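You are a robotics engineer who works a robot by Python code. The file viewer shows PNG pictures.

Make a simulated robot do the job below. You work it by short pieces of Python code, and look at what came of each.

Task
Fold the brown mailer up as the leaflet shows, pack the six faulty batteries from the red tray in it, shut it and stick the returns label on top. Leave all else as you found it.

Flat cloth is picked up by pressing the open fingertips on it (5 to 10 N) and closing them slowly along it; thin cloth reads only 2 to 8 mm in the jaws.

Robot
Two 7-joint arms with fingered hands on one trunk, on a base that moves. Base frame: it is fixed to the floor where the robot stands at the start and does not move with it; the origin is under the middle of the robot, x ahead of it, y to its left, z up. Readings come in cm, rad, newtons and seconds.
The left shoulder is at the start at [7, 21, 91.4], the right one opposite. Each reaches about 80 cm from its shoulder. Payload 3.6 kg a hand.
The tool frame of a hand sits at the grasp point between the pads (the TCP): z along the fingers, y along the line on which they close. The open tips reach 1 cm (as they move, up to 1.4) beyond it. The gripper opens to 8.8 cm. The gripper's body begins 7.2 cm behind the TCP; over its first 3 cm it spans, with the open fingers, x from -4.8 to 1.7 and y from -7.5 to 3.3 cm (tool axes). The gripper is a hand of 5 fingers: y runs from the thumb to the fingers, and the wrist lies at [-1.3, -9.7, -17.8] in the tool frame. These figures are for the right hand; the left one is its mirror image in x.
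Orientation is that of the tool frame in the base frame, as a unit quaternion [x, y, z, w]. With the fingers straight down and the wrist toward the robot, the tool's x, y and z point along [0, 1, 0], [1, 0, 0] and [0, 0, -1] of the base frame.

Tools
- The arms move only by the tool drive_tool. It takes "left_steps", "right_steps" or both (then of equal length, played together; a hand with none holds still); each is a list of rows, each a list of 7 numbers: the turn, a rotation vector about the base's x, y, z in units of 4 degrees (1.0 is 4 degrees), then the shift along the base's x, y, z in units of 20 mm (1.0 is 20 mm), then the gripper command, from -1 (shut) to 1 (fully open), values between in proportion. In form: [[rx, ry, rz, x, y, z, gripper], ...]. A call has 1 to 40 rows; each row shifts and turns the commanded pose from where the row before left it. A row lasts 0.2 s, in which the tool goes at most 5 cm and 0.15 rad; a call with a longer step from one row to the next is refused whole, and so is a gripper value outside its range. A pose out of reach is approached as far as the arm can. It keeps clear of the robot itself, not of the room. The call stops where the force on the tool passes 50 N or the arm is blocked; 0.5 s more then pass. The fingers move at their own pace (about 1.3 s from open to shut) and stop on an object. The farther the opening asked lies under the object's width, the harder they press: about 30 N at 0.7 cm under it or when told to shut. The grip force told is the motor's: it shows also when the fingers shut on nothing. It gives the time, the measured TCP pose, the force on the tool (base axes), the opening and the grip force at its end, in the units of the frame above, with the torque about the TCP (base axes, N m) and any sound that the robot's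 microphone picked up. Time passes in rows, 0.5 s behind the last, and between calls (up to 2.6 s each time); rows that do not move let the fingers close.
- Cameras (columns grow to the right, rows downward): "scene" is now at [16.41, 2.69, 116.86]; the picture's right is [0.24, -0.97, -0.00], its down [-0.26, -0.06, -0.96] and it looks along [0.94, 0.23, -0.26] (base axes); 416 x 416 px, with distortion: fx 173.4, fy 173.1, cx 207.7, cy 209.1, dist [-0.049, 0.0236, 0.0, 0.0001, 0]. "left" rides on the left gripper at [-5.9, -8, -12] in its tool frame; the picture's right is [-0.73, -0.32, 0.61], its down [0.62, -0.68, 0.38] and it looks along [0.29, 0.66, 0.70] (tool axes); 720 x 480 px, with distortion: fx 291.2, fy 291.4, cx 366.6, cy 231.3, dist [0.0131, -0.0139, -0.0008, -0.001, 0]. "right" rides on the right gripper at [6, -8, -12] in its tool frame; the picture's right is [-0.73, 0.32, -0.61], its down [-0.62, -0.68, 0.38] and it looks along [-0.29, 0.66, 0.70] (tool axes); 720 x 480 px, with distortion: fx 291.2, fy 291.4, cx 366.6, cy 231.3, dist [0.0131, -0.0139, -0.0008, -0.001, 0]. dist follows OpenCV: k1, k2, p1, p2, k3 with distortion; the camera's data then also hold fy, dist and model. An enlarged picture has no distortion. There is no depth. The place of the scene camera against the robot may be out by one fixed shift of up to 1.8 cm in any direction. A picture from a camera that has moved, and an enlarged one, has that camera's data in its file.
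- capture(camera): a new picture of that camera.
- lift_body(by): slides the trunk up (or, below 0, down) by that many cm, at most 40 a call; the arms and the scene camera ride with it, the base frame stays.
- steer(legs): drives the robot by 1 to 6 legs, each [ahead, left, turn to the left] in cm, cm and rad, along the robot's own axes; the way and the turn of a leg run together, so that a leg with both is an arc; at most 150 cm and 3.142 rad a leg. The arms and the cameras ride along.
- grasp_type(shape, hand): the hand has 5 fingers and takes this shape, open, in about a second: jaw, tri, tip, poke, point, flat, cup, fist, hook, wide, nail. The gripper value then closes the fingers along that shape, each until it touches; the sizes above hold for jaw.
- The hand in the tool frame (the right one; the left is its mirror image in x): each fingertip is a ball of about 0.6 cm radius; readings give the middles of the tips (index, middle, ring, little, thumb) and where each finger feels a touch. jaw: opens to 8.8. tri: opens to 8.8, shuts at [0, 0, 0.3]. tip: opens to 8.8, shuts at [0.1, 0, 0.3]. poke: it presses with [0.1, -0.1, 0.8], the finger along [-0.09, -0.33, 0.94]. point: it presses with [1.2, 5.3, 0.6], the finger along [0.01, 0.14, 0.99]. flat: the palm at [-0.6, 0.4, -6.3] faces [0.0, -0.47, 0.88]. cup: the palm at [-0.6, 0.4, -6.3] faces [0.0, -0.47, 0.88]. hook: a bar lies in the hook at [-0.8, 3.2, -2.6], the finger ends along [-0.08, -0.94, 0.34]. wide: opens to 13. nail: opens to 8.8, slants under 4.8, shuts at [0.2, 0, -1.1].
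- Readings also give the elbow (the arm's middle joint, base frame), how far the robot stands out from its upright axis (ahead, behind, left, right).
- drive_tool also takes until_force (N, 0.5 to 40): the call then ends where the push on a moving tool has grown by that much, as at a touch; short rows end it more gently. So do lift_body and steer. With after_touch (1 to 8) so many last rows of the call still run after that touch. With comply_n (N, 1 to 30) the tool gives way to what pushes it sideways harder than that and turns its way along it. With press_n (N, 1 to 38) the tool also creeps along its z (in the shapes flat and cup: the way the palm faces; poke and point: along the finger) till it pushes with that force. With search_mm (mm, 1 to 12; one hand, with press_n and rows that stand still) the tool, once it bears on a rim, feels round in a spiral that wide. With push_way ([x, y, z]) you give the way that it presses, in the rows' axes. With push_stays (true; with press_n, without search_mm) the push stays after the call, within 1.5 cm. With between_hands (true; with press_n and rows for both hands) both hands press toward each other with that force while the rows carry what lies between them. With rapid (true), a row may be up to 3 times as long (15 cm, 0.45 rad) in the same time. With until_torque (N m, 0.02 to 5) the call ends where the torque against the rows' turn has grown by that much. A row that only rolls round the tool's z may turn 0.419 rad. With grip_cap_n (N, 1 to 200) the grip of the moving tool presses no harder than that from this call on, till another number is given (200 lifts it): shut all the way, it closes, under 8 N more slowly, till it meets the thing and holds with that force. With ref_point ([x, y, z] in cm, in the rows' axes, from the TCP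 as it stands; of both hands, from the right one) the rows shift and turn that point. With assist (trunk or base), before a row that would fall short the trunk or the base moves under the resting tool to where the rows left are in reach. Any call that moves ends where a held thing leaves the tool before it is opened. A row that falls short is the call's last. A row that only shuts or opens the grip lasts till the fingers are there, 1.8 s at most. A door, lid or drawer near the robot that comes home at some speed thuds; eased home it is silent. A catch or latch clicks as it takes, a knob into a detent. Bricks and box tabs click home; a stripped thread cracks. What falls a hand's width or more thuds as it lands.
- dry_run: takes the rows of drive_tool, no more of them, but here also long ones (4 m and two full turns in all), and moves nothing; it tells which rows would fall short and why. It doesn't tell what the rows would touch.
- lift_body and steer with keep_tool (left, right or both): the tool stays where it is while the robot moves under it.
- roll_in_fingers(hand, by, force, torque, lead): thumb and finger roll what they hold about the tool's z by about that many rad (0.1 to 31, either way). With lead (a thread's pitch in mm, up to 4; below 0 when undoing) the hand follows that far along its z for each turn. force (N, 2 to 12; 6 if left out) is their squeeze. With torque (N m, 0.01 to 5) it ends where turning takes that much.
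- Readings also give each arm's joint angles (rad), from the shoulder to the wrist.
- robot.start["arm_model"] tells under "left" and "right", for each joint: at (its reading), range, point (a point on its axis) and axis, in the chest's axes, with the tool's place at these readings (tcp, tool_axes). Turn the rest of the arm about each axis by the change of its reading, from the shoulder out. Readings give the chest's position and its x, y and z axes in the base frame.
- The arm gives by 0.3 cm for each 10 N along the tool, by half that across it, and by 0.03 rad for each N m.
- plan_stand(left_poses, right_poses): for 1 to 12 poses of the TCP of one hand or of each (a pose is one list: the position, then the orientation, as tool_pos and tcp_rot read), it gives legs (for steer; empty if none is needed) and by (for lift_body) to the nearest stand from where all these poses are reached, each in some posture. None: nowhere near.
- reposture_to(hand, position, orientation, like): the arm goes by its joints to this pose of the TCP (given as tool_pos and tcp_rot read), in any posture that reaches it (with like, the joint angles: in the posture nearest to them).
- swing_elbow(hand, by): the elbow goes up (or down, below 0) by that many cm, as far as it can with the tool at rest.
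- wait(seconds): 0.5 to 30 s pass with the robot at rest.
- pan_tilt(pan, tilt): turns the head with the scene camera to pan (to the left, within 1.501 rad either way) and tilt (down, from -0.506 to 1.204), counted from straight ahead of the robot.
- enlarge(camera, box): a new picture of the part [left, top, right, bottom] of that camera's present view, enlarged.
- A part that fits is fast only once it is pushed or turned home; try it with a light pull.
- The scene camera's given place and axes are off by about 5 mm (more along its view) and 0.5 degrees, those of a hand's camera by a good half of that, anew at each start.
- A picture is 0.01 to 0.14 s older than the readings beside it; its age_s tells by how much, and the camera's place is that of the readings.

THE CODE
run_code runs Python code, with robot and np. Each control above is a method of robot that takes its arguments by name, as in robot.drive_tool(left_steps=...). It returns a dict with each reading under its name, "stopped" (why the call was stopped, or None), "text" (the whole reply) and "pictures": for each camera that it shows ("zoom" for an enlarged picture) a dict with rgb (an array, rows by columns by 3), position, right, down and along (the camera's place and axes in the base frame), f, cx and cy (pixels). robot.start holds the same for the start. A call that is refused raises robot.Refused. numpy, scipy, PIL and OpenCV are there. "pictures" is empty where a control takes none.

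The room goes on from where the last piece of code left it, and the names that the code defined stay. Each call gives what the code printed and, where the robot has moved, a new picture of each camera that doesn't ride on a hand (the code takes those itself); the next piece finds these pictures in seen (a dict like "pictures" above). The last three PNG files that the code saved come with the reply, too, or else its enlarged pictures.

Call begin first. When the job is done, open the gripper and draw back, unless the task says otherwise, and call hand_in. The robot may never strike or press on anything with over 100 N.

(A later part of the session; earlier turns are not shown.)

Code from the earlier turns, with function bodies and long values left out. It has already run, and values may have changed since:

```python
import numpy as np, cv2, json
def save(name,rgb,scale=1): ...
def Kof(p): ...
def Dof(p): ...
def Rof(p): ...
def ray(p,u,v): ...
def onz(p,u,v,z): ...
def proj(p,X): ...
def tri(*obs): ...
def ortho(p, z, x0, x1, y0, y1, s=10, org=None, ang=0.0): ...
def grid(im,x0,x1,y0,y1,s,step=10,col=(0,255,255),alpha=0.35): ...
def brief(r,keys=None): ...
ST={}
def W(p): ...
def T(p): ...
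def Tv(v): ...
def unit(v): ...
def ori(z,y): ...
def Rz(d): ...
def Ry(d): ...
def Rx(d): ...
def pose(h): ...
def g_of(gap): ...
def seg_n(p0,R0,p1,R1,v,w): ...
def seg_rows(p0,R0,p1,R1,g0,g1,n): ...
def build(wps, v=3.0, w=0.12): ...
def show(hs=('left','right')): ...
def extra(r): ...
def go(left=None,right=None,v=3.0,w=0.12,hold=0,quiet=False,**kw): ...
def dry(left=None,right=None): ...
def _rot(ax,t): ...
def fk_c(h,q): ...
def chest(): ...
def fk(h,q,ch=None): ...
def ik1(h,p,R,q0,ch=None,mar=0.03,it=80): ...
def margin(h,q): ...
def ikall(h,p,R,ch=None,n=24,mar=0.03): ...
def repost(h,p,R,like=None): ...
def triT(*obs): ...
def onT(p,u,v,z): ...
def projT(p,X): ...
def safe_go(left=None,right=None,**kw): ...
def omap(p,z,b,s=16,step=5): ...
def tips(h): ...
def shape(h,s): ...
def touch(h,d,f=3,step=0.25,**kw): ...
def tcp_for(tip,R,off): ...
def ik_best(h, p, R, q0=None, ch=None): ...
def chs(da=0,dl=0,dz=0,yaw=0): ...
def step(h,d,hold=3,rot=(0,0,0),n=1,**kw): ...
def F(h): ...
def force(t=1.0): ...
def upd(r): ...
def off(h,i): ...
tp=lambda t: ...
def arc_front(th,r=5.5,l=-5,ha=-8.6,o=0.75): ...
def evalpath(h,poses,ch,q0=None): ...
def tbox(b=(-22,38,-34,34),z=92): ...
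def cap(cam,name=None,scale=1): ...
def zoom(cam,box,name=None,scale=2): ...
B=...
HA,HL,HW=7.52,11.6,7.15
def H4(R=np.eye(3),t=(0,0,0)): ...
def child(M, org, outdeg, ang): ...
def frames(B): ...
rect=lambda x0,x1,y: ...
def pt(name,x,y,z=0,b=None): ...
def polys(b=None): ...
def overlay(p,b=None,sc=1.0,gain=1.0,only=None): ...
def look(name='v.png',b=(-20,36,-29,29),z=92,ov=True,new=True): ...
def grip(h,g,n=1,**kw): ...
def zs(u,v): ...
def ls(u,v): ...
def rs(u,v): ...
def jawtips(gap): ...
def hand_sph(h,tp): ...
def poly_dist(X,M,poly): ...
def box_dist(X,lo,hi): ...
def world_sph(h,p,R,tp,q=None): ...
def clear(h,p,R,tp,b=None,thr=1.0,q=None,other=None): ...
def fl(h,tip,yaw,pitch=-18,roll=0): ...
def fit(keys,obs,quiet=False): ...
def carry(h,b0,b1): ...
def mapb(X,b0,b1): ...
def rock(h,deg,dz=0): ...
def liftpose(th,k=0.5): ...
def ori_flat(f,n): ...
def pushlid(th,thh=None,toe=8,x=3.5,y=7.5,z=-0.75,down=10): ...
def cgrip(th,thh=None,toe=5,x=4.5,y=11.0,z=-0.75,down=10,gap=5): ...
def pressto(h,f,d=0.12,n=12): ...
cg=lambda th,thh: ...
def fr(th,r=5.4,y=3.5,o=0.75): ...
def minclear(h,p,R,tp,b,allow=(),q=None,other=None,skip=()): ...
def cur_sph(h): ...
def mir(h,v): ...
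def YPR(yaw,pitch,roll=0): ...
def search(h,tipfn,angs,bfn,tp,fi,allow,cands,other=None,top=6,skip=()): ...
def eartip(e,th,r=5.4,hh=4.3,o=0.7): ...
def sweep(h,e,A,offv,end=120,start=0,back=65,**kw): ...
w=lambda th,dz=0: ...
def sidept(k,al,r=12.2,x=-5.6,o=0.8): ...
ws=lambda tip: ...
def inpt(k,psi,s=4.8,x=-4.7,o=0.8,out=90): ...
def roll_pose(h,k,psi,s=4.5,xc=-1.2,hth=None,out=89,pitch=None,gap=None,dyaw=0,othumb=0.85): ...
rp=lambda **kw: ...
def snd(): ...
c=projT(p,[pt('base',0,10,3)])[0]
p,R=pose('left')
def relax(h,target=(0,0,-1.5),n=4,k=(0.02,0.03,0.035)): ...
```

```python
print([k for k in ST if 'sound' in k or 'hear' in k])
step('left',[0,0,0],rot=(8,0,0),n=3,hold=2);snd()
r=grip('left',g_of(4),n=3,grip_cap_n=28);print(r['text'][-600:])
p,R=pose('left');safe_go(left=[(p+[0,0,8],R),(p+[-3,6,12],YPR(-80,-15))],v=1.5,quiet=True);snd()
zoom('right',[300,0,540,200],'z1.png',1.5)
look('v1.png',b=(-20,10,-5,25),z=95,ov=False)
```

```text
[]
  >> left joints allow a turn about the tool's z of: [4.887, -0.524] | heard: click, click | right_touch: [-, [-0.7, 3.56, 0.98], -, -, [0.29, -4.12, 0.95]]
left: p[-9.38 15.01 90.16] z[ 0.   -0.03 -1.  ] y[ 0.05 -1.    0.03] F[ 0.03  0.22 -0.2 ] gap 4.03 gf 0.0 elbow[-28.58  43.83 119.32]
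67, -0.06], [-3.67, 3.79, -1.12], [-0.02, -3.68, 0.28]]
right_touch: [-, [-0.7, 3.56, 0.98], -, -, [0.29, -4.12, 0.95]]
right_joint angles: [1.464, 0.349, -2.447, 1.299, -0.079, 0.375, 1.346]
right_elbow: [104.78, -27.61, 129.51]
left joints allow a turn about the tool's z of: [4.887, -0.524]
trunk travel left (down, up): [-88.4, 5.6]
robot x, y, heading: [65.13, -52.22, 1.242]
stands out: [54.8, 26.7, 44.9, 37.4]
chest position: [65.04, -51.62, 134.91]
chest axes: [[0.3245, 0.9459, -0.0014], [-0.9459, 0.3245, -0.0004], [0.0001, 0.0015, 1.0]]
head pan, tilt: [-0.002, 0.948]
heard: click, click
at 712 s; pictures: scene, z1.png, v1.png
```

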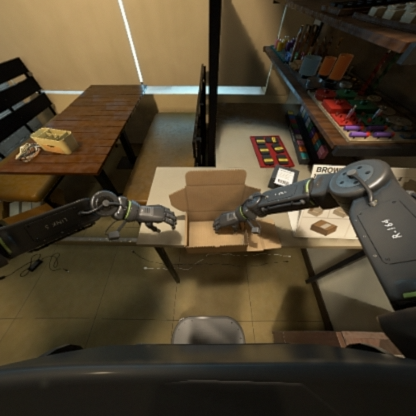

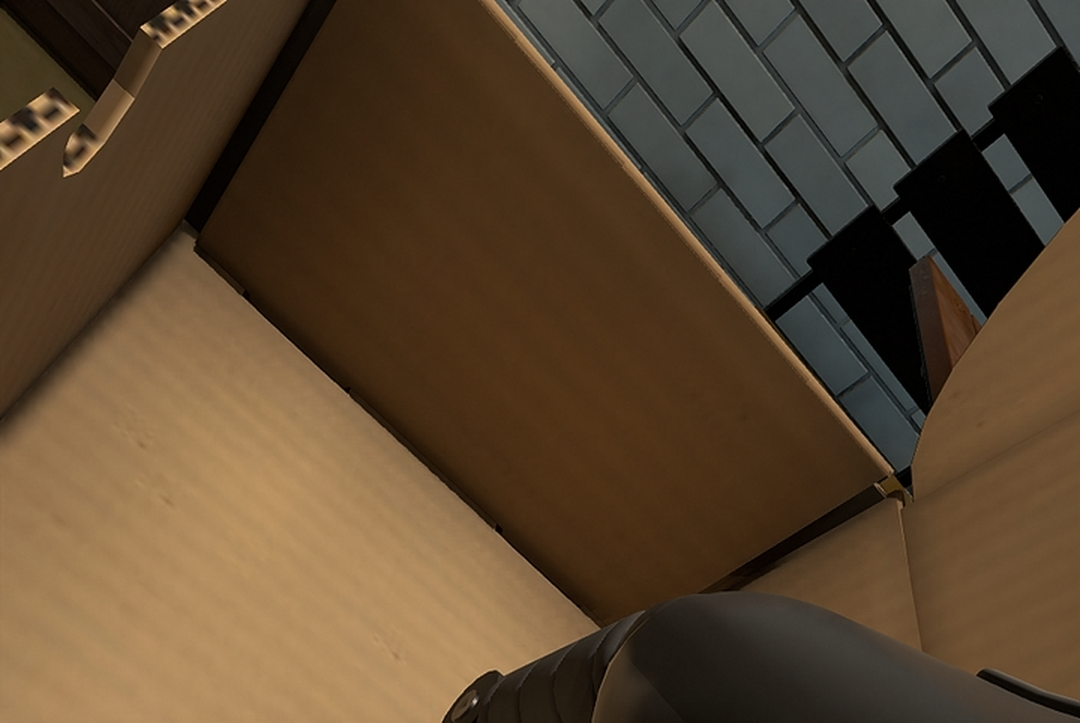

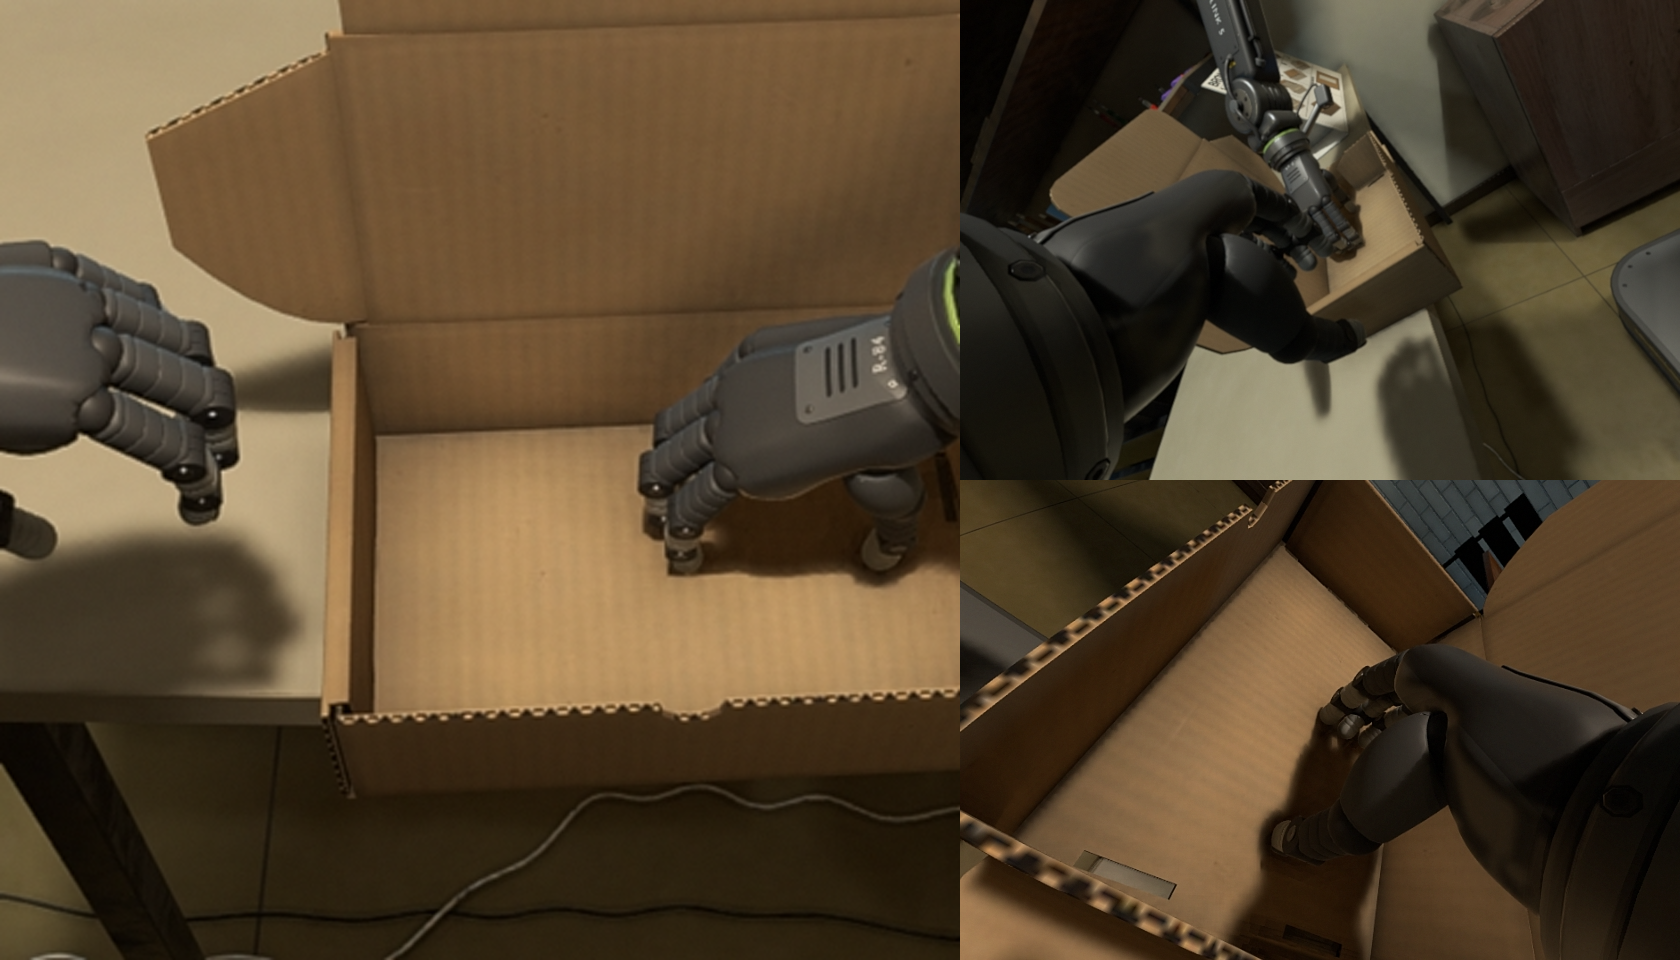

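```python
STD=('clock','left_','right_','trunk travel','robot x','stands out','chest','head pan')
B.update(sL=90,r1L=90,r2L=90,eFL=90,eBL=90,front=89,back=88.5)
step('right',[0,0,0.2],hold=4);print(F('right'),ST.get('right_touch'))
bt=dict(B,a=-8.6,l=5.5,yaw=-2.5)
go(right=carry('right',B,bt),v=0.2,w=0.012,hold=3);print(F('right'))
B.update(bt);look('v1.png',b=(-24,14,-24,22),z=94)
```

```text
[ 0.34 -1.98 13.14] [None, [-0.74, 3.73, 1.02], None, None, [0.33, -4.11, 0.94]]
  >> right joints allow a turn about the tool's z of: [3.491, -1.571] | right_touch: [-, -, -, -, [0.19, -4.14, 1.02]]
right: p[-7.67  0.44 89.26] z[ 0.    0.01 -1.  ] y[0.13 0.99 0.01] F[ 2.41 -0.52  8.6 ] gap 6.22 gf 0.1 elbow[-19.12 -24.01 129.76]
[ 3.15 -1.54 10.17]
at 716 s; pictures: scene, v1.png
```

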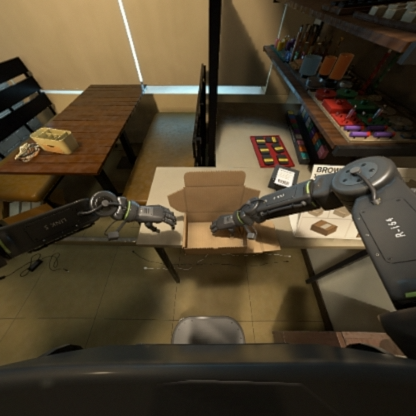

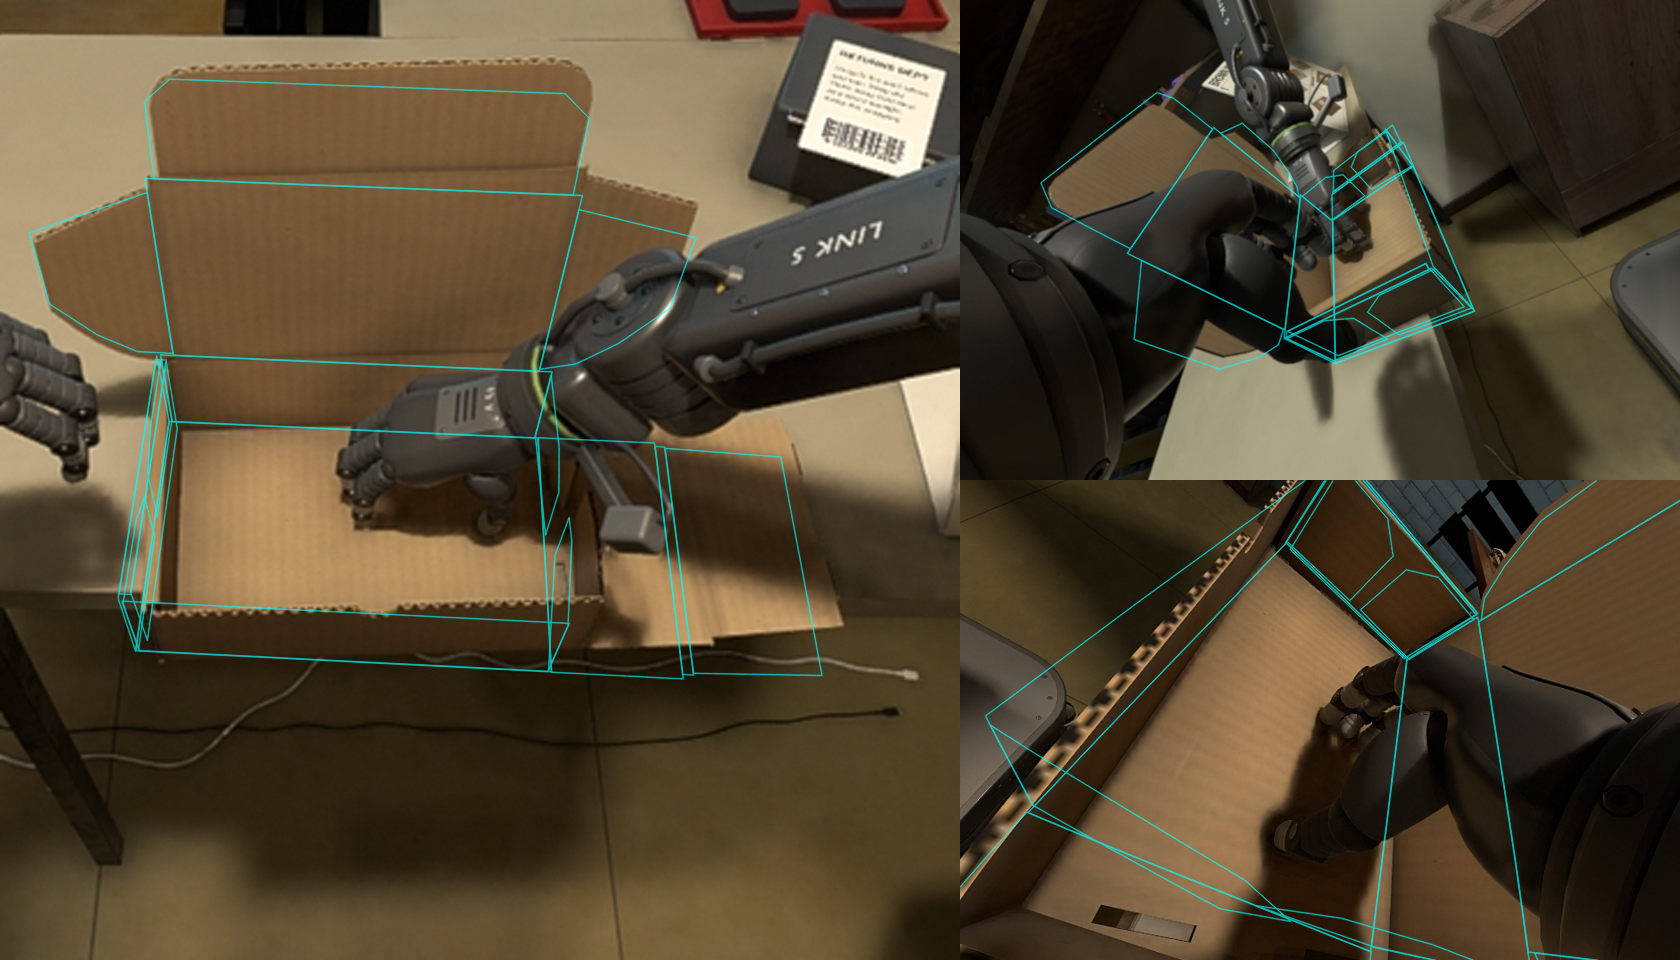

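```python
fit(['a','l','yaw'],[(('r2R',7.1,-6.95),zs(842,625)),(('r2R',7.1,6.95),zs(783,419)),(('lid',14.7,10.65),zs(148,180)),(('lid',14.7,-10.65),zs(587,167)),(('base',HA,11.0),zs(183,430))])
def wallgrip(k,hh=4.0,xc=-1.2,pitch=0):
    sg=1 if k=='L' else -1
    return pt('base',xc,sg*11.25,hh),YPR(-90*sg+B['yaw'],pitch)
p,R=wallgrip('L')
safe_go(left=[(p+[0,0,7],R,g_of(4)),(p,R)],v=1.5,quiet=True)
grip('left',-1,n=3,grip_cap_n=12)
pR,RR=pose('right')
safe_go(right=[(pR+[0,0,3],RR),(pR+[-1,-1,10],RR),(pR+[-12,-14,13],YPR(30,-20))],v=2,quiet=True)
shape('right','flat')
bt=dict(B,a=-8.4,l=8,yaw=-2.0)
p,R=carry('left',B,bt)
go(left=(p,R),v=0.3,w=0.015,hold=3);print(F('left'))
B.update(bt);look('v1.png',b=(-24,14,-22,24),z=94)
```

```text
{'a': -7.99, 'l': 4.4, 'yaw': 2.48} res [-0.8  0.1 -1.9 -1.1  1.7  1.2 -0.2  2.1  0.8 -1.6]
  >> left joints allow a turn about the tool's z of: [4.887, -0.349] | left_touch: [[-0.4, 0.55, 0.27], [0.99, 0.51, 0.24], [2.32, 0.48, 0.05], [3.63, 0.47, -0.88], [0.01, -0.51, 0.35]] | right_touch: [-, -, -, -, [0.29, -4.08, 0.97]]
left: p[-9.72 15.55 92.05] z[-0.  0. -1.] y[ 0.04 -1.   -0.  ] F[ 0.37 -2.84  0.5 ] gap 0.46 gf 12.1 elbow[-28.43  44.91 120.34]
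  >> left joints allow a turn about the tool's z of: [4.712, -0.524] | left_touch: [[-0.55, 0.59, 0.35], [0.86, 0.38, 0.36], [2.13, 0.16, -0.06], [3.64, 0.09, -1.13], [0.04, -0.48, 0.24]]
left: p[-9.05 19.37 92.22] z[-0.  0. -1.] y[-0.03 -1.   -0.  ] F[ 0.18 -1.1   0.3 ] gap 0.41 gf 11.8 elbow[-29.27  46.14 120.6 ]
   left off by [0.13 0.13 0.24] 0.4 deg
[ 0.01  0.25 -0.16]
at 729 s; pictures: scene, v1.png
```

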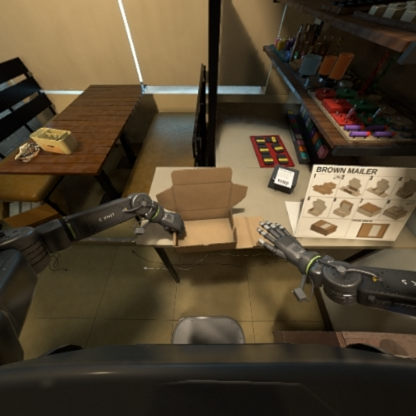

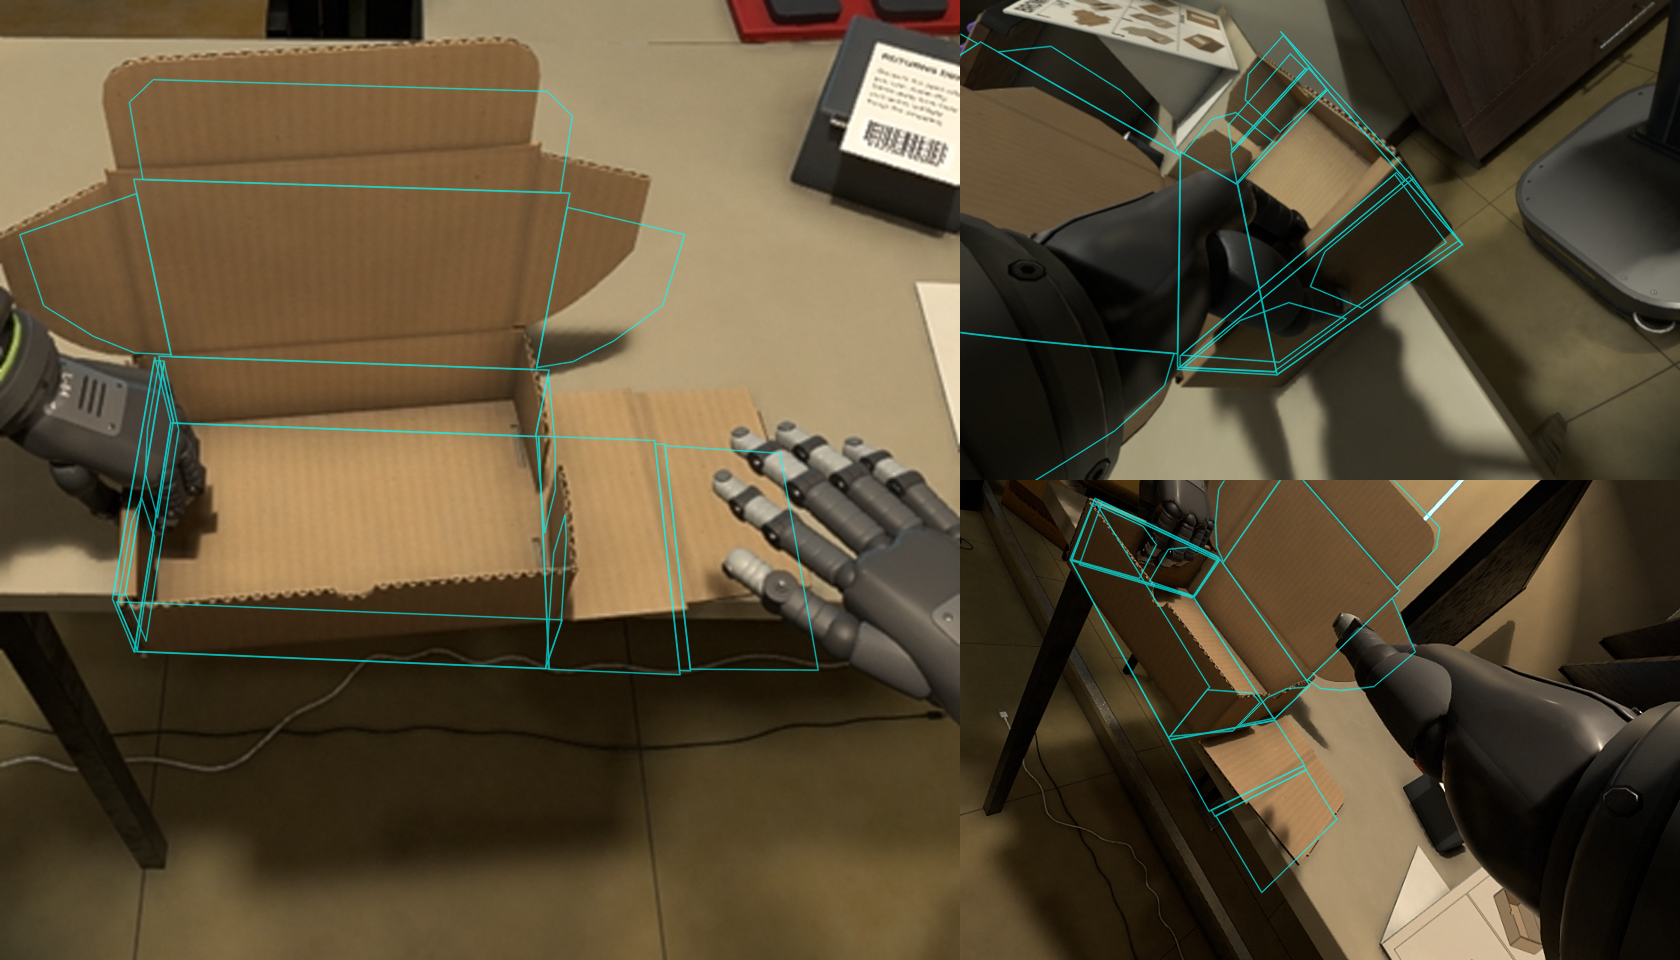

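```python
fit(['a','l','yaw'],[(('r2R',7.1,6.95),zs(750,389)),(('lid',14.7,10.65),zs(107,170)),(('lid',14.7,-10.65),zs(540,143)),(('sR',7.25,-7.55),zs(686,609))])
FLATR=off('right',1);IDXR=off('right',0)
c0=pt('r2R',3,3,0.7);A2=(25,-5,0)
safe_go(right=[fl('right',c0+[0,0,6],*A2),fl('right',c0+[0,0,0.8],*A2)],v=2,quiet=True)
touch('right',[0,0,-1.6],f=2,step=0.1);pressto('right',4)
piv=tips('left')[4].copy();c=tips('right')[1];d=Rz(-2.5-B['yaw']).apply(c-piv)+piv-c;print(d)
pR,RR=pose('right');go(right=(pR+d*1.05,RR),v=0.3,hold=3);print(F('right'),F('left'))
cen=Rz(-2.5-B['yaw']).apply(np.array([B['a'],B['l'],0])-piv)+piv
B.update(a=cen[0],l=cen[1],yaw=-2.5)
pR,RR=pose('right');safe_go(right=[(pR+[0,0,2],RR),(pR+[-14,-3,6],RR)],v=2,quiet=True)
look('v1.png',b=(-24,14,-22,24),z=94)
```

```text
{'a': -6.64, 'l': 8.19, 'yaw': 4.76} res [-0.6 -0.8  2.1  0.6  0.2  2.1 -2.1 -1.1]
  >> right joints allow a turn about the tool's z of: [2.094, -5.236] | stopped in row 16 (right hand): the force on the tool changed by as much as was asked; the commanded pose now lies on the row's line, as far along as the tool got | left_touch: [[-0.53, 0.65, 0.33], [0.98, 0.38, 0.33], [2.32, 0.27, 0.02], -, [0.06, -0.49, 0.28]] | right_touch: [-, [-0.91, 8.96, -1.22], -, -, -]
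right: p[-10.25 -16.72  86.31] z[ 0.08  0.04 -1.  ] y[0.9  0.42 0.09] F[ 0.79 -0.14  0.6 ] gap 8.09 gf 0.1 elbow[-31.4  -38.76 124.98]
press right [-0.56 -0.82  5.16] [-10.04 -16.64  85.91]
[-4.36 -0.68  0.  ]
  >> right joints allow a turn about the tool's z of: [1.745, -5.236] | left_touch: [[-0.46, 0.45, 0.29], [0.93, 0.4, 0.32], [2.33, 0.47, 0.16], [3.67, 0.45, -1.04], [0.11, -0.61, 0.29]] | right_touch: [-, [-0.83, 8.87, -1.35], -, -, -]
right: p[-14.5  -17.42  86.08] z[ 0.09  0.04 -1.  ] y[0.9  0.42 0.1 ] F[2.34 1.78 5.  ] gap 0.0 gf 0.0 elbow[-34.55 -40.63 124.44]
[2.16 0.79 4.84] [-0.48 -0.45 -0.79]
at 745 s; pictures: scene, v1.png
```

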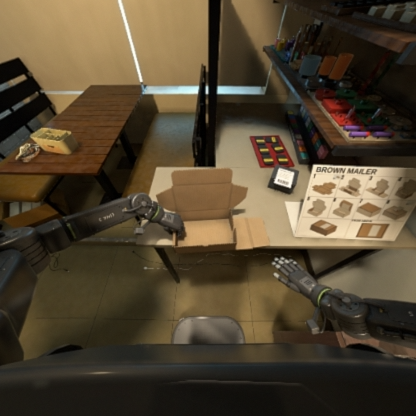

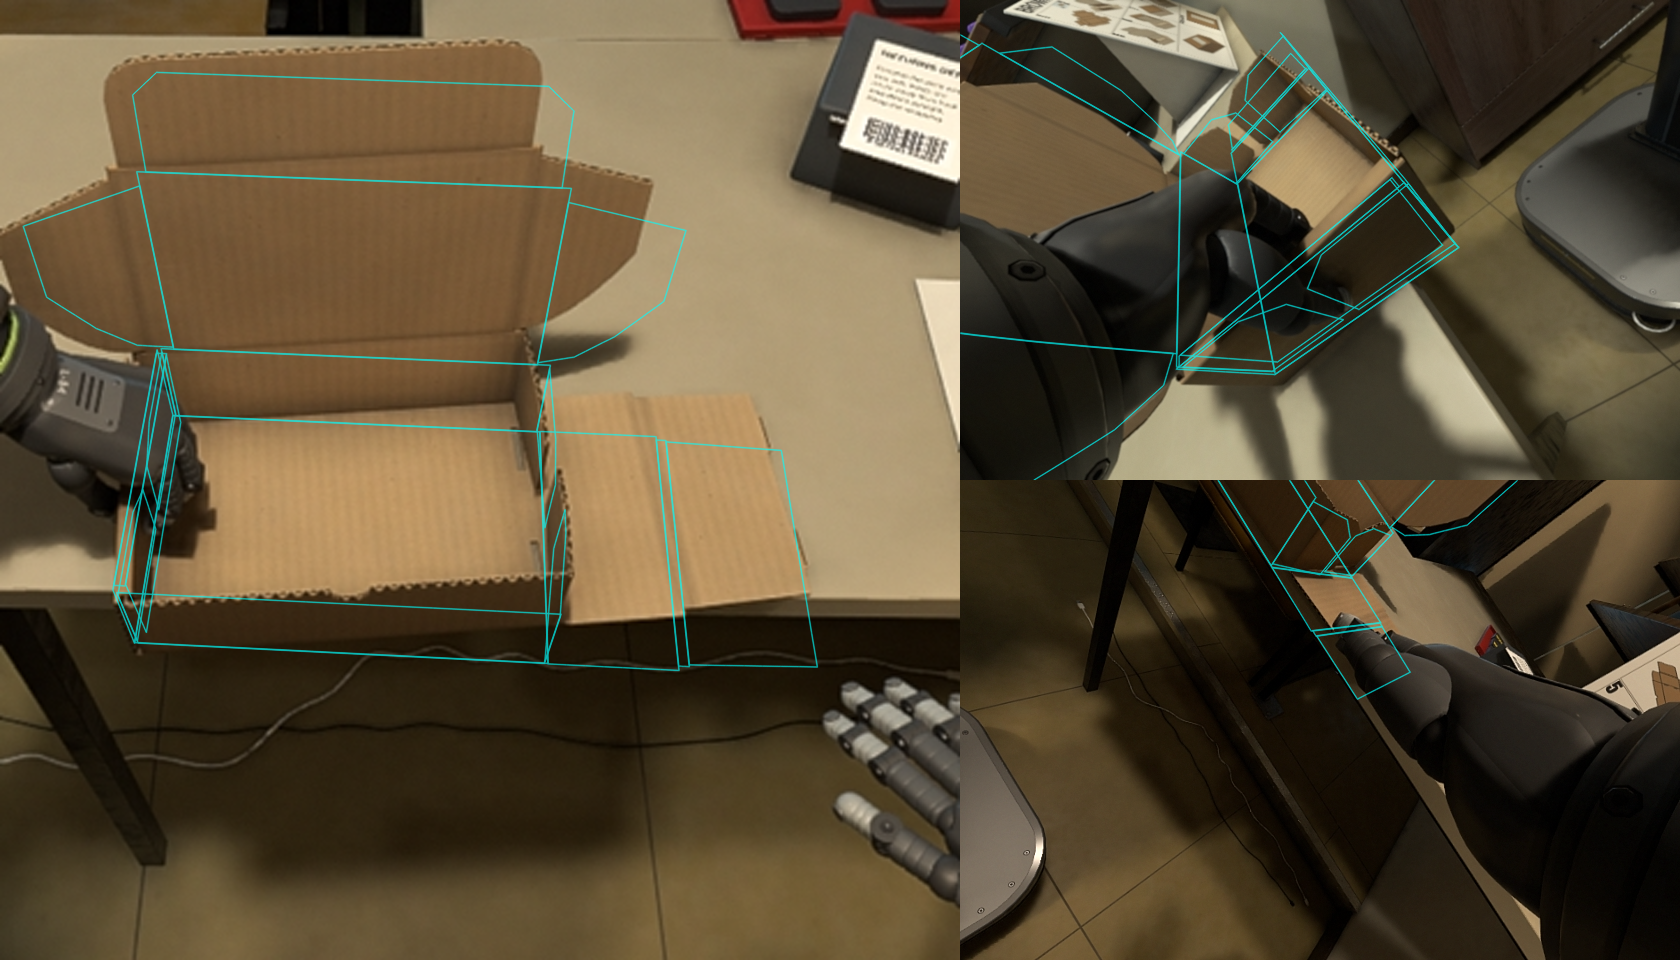

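```python
B.update(a=-6.75,l=8.2,yaw=4.4)
bt=dict(B,a=-8.3,l=8,yaw=-2.5)
go(left=carry('left',B,bt),v=0.3,w=0.012,hold=4);print(F('left'))
B.update(bt)
grip('left',g_of(4),n=3)
pL,RL=pose('left');safe_go(left=(pL+[0,0,7],RL),v=1.5,quiet=True)
look('v1.png',b=(-24,14,-22,24),z=94)
```

```text
>> left joints allow a turn about the tool's z of: [4.538, -0.698] | left_touch: [[-0.58, 0.61, 0.32], [0.79, 0.32, 0.26], [2.25, 0.1, -0.01], -, [0.0, -0.41, 0.38]]
left: p[-9.5  19.38 92.23] z[-0.01  0.01 -1.  ] y[-0.15 -0.99 -0.  ] F[ 0.92 -0.2   0.  ] gap 0.4 gf 11.8 elbow[-28.59  45.52 120.48]
[ 0.35 -0.13 -0.32]
  >> left joints allow a turn about the tool's z of: [4.538, -0.698]
left: p[-9.51 19.38 92.25] z[-0.  0. -1.] y[-0.15 -0.99 -0.  ] F[-0.28 -0.42  0.4 ] gap 4.0 gf 0.0 elbow[-28.59  45.52 120.48]
at 752 s; pictures: scene, v1.png
```

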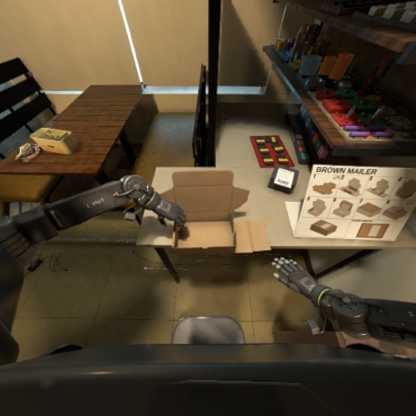

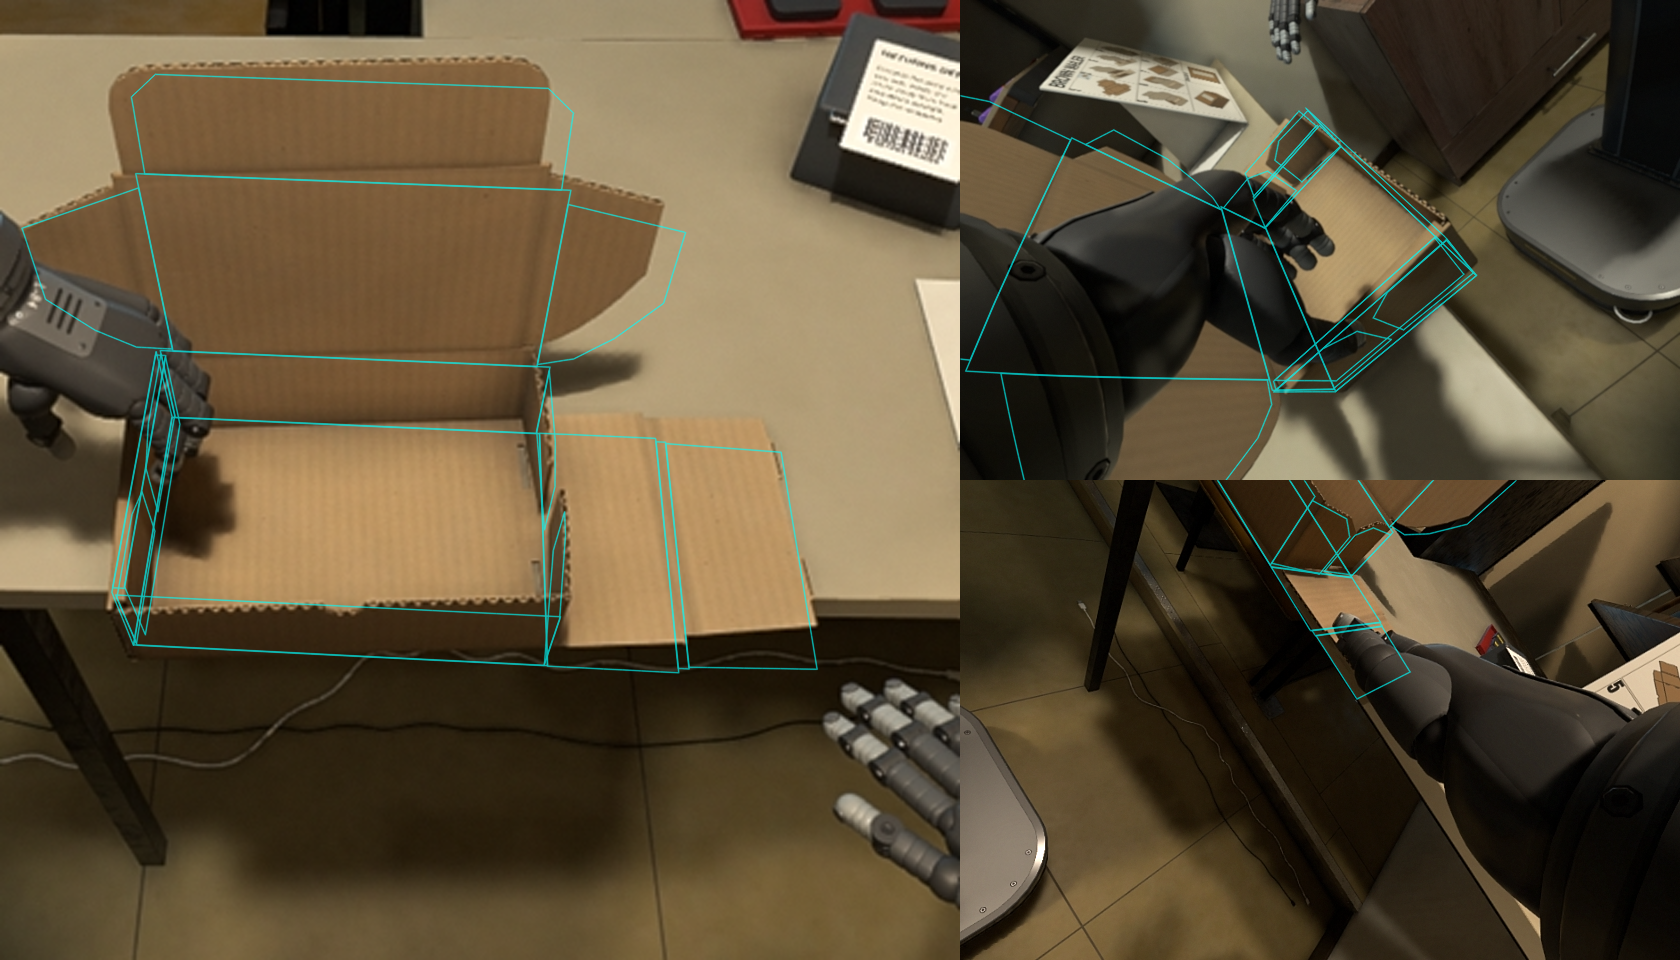

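```python
fit(['a','l','yaw'],[(('r2R',7.1,6.95),zs(763,418)),(('lid',14.7,10.65),zs(114,174)),(('lid',14.7,-10.65),zs(551,165)),(('r2R',7.1,-6.95),zs(817,625))])
ph=pt('base',1,3.3,0.95);Rh=YPR(-88+B['yaw'],0.5)
print(clear('left',ph,Rh,jawtips(6),thr=1.2))
safe_go(left=[(ph+[0,0,10],Rh,g_of(6)),(ph+[0,0,1.2],Rh)],v=1.5,quiet=True,grip_cap_n=200)
touch('left',[0,0,-2],f=3,step=0.1);pressto('left',7);print(ST.get('left_touch'))
pL,RL=pose('left');go(left=(pL+[-1.4,0,0],RL),v=0.2,hold=3,quiet=True);go(left=(pose('left')[0]+[0.2,0,-0.3],RL),v=0.2,hold=3,quiet=True)
pressto('left',13);B['a']-=1.1
look('v1.png',b=(-24,14,-22,24),z=94)
```

```text
{'a': -7.66, 'l': 8.22, 'yaw': 1.72} res [-0.6 -0.9  1.8  0.5  0.2  1.4 -1.8 -0.2]
base/f0:0.0 base/f1:-0.1 base/f2:0.2 base/thumb:0.1 fL/wrist:1.0 table/f0:0.2 table/f1:0.1 table/f2:0.4 table/thumb:0.3
  >> left joints allow a turn about the tool's z of: [1.047, -0.349] | stopped in row 14 (left hand): the force on the tool changed by as much as was asked; the commanded pose now lies on the row's line, as far along as the tool got | left_touch: [-, [0.59, 3.57, 0.95], -, -, -]
left: p[-6.74 11.6  89.35] z[ 0.01  0.01 -1.  ] y[ 0.06 -1.   -0.01] F[0.12 0.57 0.7 ] gap 5.93 gf 0.0 elbow[-26.05  39.78 118.04]
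press left [-1.28  0.41  8.16] [-6.76 11.42 89.19]
[[-0.84, 3.92, 1.01], [0.65, 3.61, 0.99], None, None, None]
press left [ 0.09  1.04 18.08] [-7.95 11.49 89.23]
at 765 s; pictures: scene, v1.png
```

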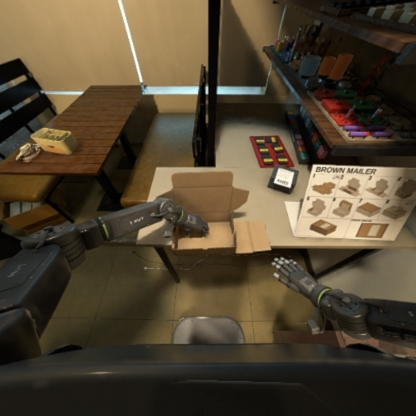

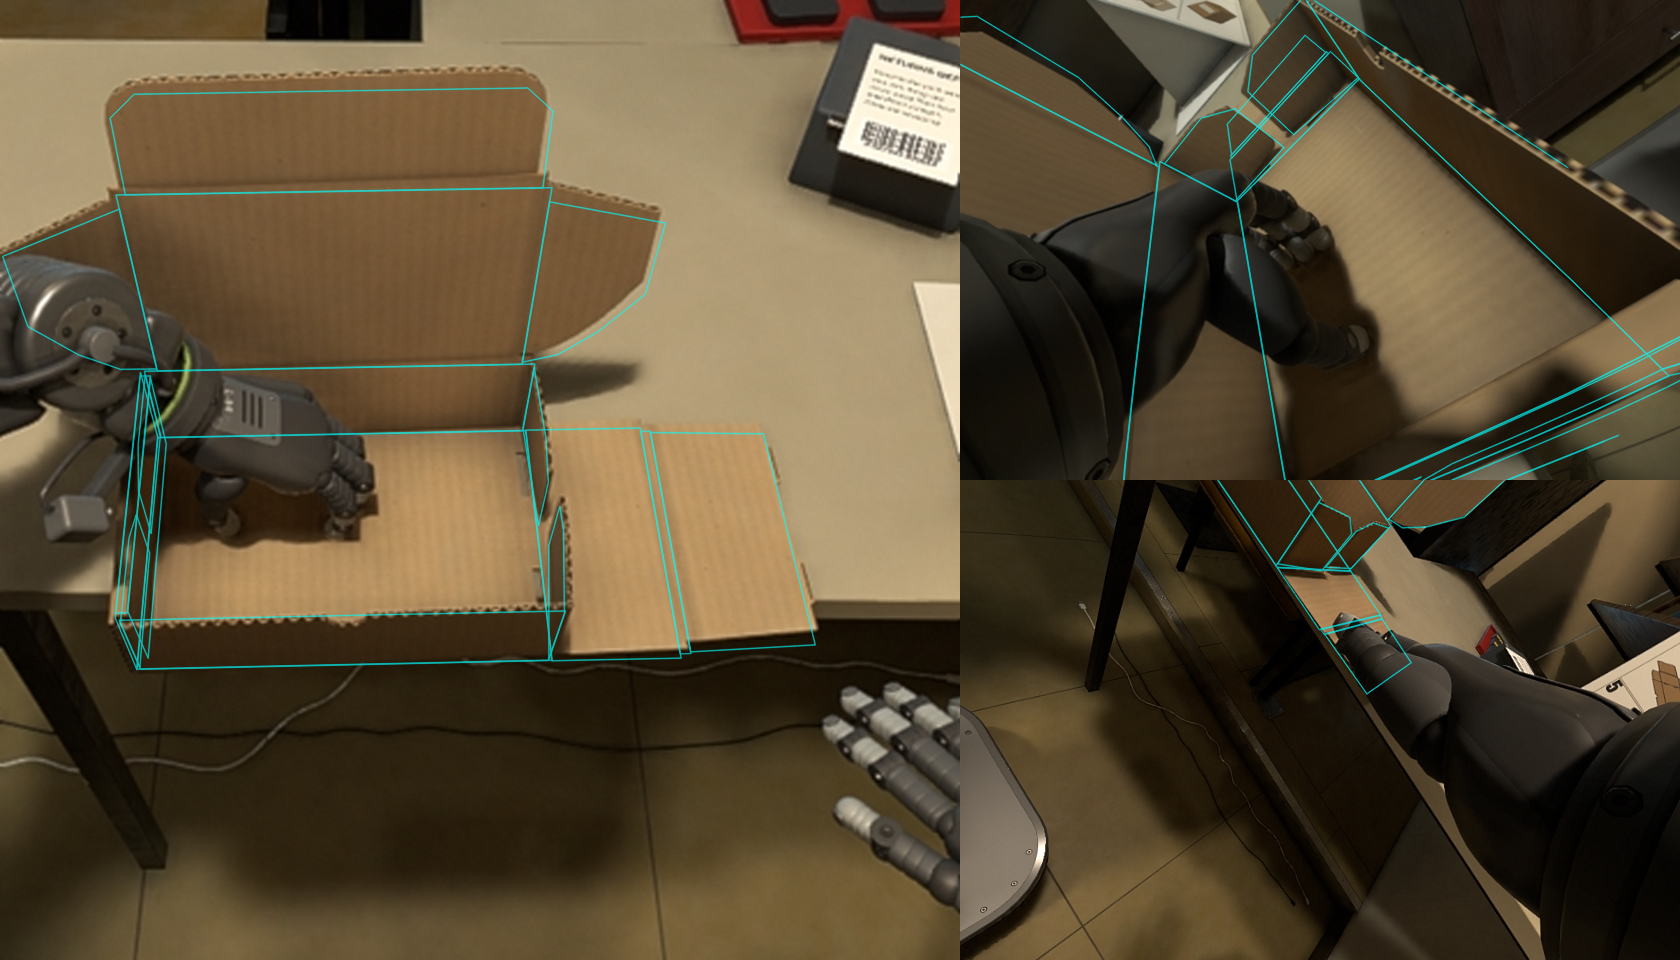

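```python
fit(['a','l','yaw','back'],[(('r2R',7.1,6.95),zs(760,424)),(('lid',14.7,10.65),zs(111,190)),(('lid',14.7,-10.65),zs(548,175)),(('r2R',7.1,-6.95),zs(817,629)),(('sR',7.25,-7.55),zs(687,650)),(('base',HA,-11),zs(516,428))])
print('panel edge',pt('r2R',4,-7.05),'table',onT(*zs(850,601),88.15))
Rs=YPR(14,-20,0)
ws=lambda tip:(tcp_for(tip,Rs,IDXR),Rs)
t0=sidept('R',0,r=11.5,x=-6.5,o=1.6);mid=tcp_for(t0,Rs,IDXR)+Rs.apply(FLATR);t0[0]+=-13.25-mid[0];print(t0,mid)
safe_go(right=[ws(t0+[-5,0,4]),ws(t0+[-4,0,0])],v=1.2,quiet=True)
safe_go(right=ws(t0),v=0.4,until_force=3);print(tips('right'))
safe_go(right=ws(t0+[0,0,2.4]),v=0.4,hold=3,quiet=True);print(F('right'),ST.get('right_touch'))
if ST.get('right_touch'):
  for al,x in((17,-5.0),(27,-4.5),(38,-4.5),(50,-4.5)):
    safe_go(right=ws(sidept('R',al,r=11.8,x=x,o=1.3)),v=0.6,hold=3,quiet=True);print(al,F('right'),ST.get('right_touch'),F('left'))
    if np.linalg.norm(F('right'))>6: break
  B.update(sR=al-9,r1R=12,r2R=12)
look('v2.png',b=(-24,14,-22,24),z=94)
```

```text
{'a': -8.87, 'l': 8.05, 'yaw': 3.57, 'back': 86.71} res [-0.3 -0.3  1.2  0.7 -0.5 -0.4  0.5  1.2 -0.4 -0.5 -0.8 -0.4]
panel edge [-14.44 -15.8   88.23] table [-12.24 -21.12  88.15]
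[-14.72 -15.41  86.63] [-12.44 -16.98  86.82]
  >> right joints allow a turn about the tool's z of: [2.094, -1.745] | left_touch: [[-0.81, 3.44, 0.89], [0.76, 3.49, 0.86], -, -, [-0.28, -3.49, 0.95]]
right: p[-21.01 -18.09  82.08] z[ 0.34  0.08 -0.94] y[0.91 0.23 0.35] F[-0.32 -0.01  0.5 ] gap 0.0 gf 0.0 elbow[-37.93 -39.33 119.28]
[[-14.51 -15.43  86.89]
 [-13.25 -17.13  86.67]
 [-13.53 -19.06  86.8 ]
 [-15.21 -21.32  87.21]
 [-18.92 -14.04  87.49]]
[-0.63 -0.21 -0.48] [None, [-0.77, 8.52, -3.19], None, None, None]
17 [-1.01 -0.14 -1.29] [[1.2, 7.72, -3.6], None, None, None, None] [ 2.29 -0.44 16.99]
27 [-0.55 -0.4  -1.24] [[1.35, 7.41, -4.13], None, None, None, None] [ 2.03 -0.4  17.06]
38 [-0.23 -0.52 -0.75] [[1.35, 6.95, -3.69], None, None, None, None] [ 2.07 -0.49 17.11]
50 [-0.02 -0.71 -0.78] [[1.53, 7.12, -3.49], None, None, None, None] [ 1.96 -0.56 16.87]
at 782 s; pictures: scene, v2.png
```

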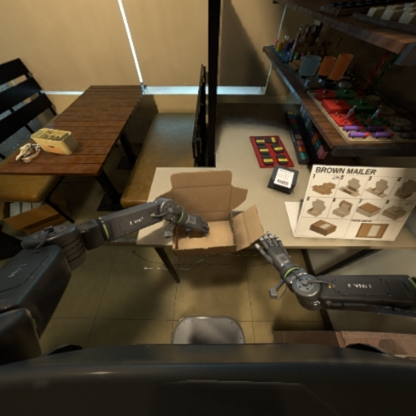

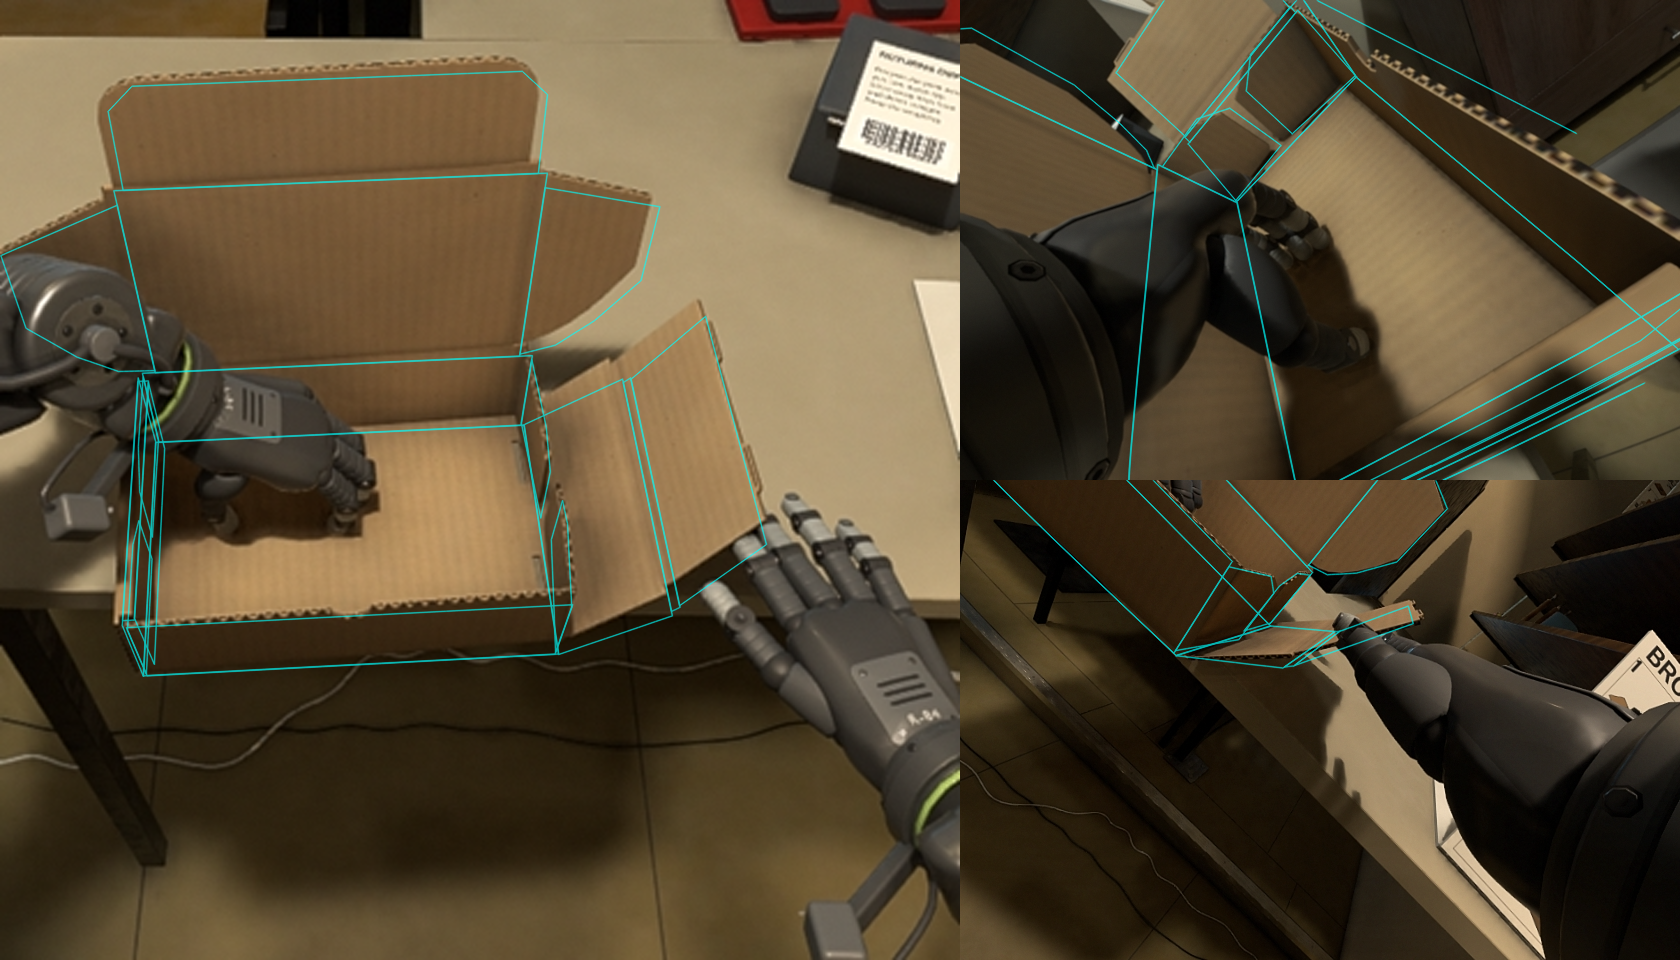

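```python
fit(['a','l','yaw','back'],[(('lid',14.7,10.65),zs(104,187)),(('lid',14.7,-10.65),zs(539,163)),(('base',HA,-11),zs(513,416)),(('front',7.15,11.4),zs(575,591)),(('front',7.15,-11.4),zs(122,625))])
for al in(56,64,72,80,88,96):
    safe_go(right=ws(sidept('R',al,r=11.8,x=-4.7,o=1.05)),v=0.5,hold=3,quiet=True);print(al,F('right'),ST.get('right_touch'),F('left'))
    if np.linalg.norm(F('right'))>4: break
for psi in(35,52):
    safe_go(right=ws(inpt('R',psi,s=4.5,o=0.9)),v=0.5,hold=3,quiet=True);print('psi',psi,F('right'),ST.get('right_touch'),F('left'))
    if np.linalg.norm(F('right'))>6: break
B.update(sR=89,r1R=21,r2R=21,eFR=90,eBR=90);look('v1.png',b=(-22,12,-14,22),z=96)
```

```text
{'a': -8.48, 'l': 8.2, 'yaw': 4.84, 'back': 86.58} res [ 1.4  0.2 -0.2 -0.  -2.   0.3 -1.7  0.6  2.1 -0.2]
56 [ 0.21 -1.18 -0.35] [[1.57, 6.54, -3.92], None, None, None, None] [ 2.15 -0.42 16.79]
64 [-0.23 -0.76 -0.14] [[1.55, 7.17, -3.25], None, None, None, None] [ 2.17 -0.6  17.25]
72 [-0.14 -1.1  -0.27] [[1.71, 7.7, -3.92], None, None, None, None] [ 1.8  -0.85 17.09]
80 [ 0.53 -0.74  0.26] [[1.47, 8.16, -2.12], None, None, None, None] [ 2.02 -0.67 17.14]
88 [-0.29 -0.44 -0.3 ] [[1.52, 8.17, -1.93], None, None, None, None] [ 1.62 -0.65 17.24]
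96 [-0.19 -1.31  0.09] [[1.42, 7.99, -1.86], None, None, None, None] [ 1.98 -0.57 16.81]
psi 35 [-0.21 -1.83  0.35] [[1.4, 8.14, -1.99], None, None, None, None] [ 1.74 -0.65 17.15]
psi 52 [ 0.84 -1.74  1.03] [[1.3, 7.9, -1.63], None, None, None, None] [ 1.72 -0.61 16.96]
at 798 s; pictures: scene, v1.png
```

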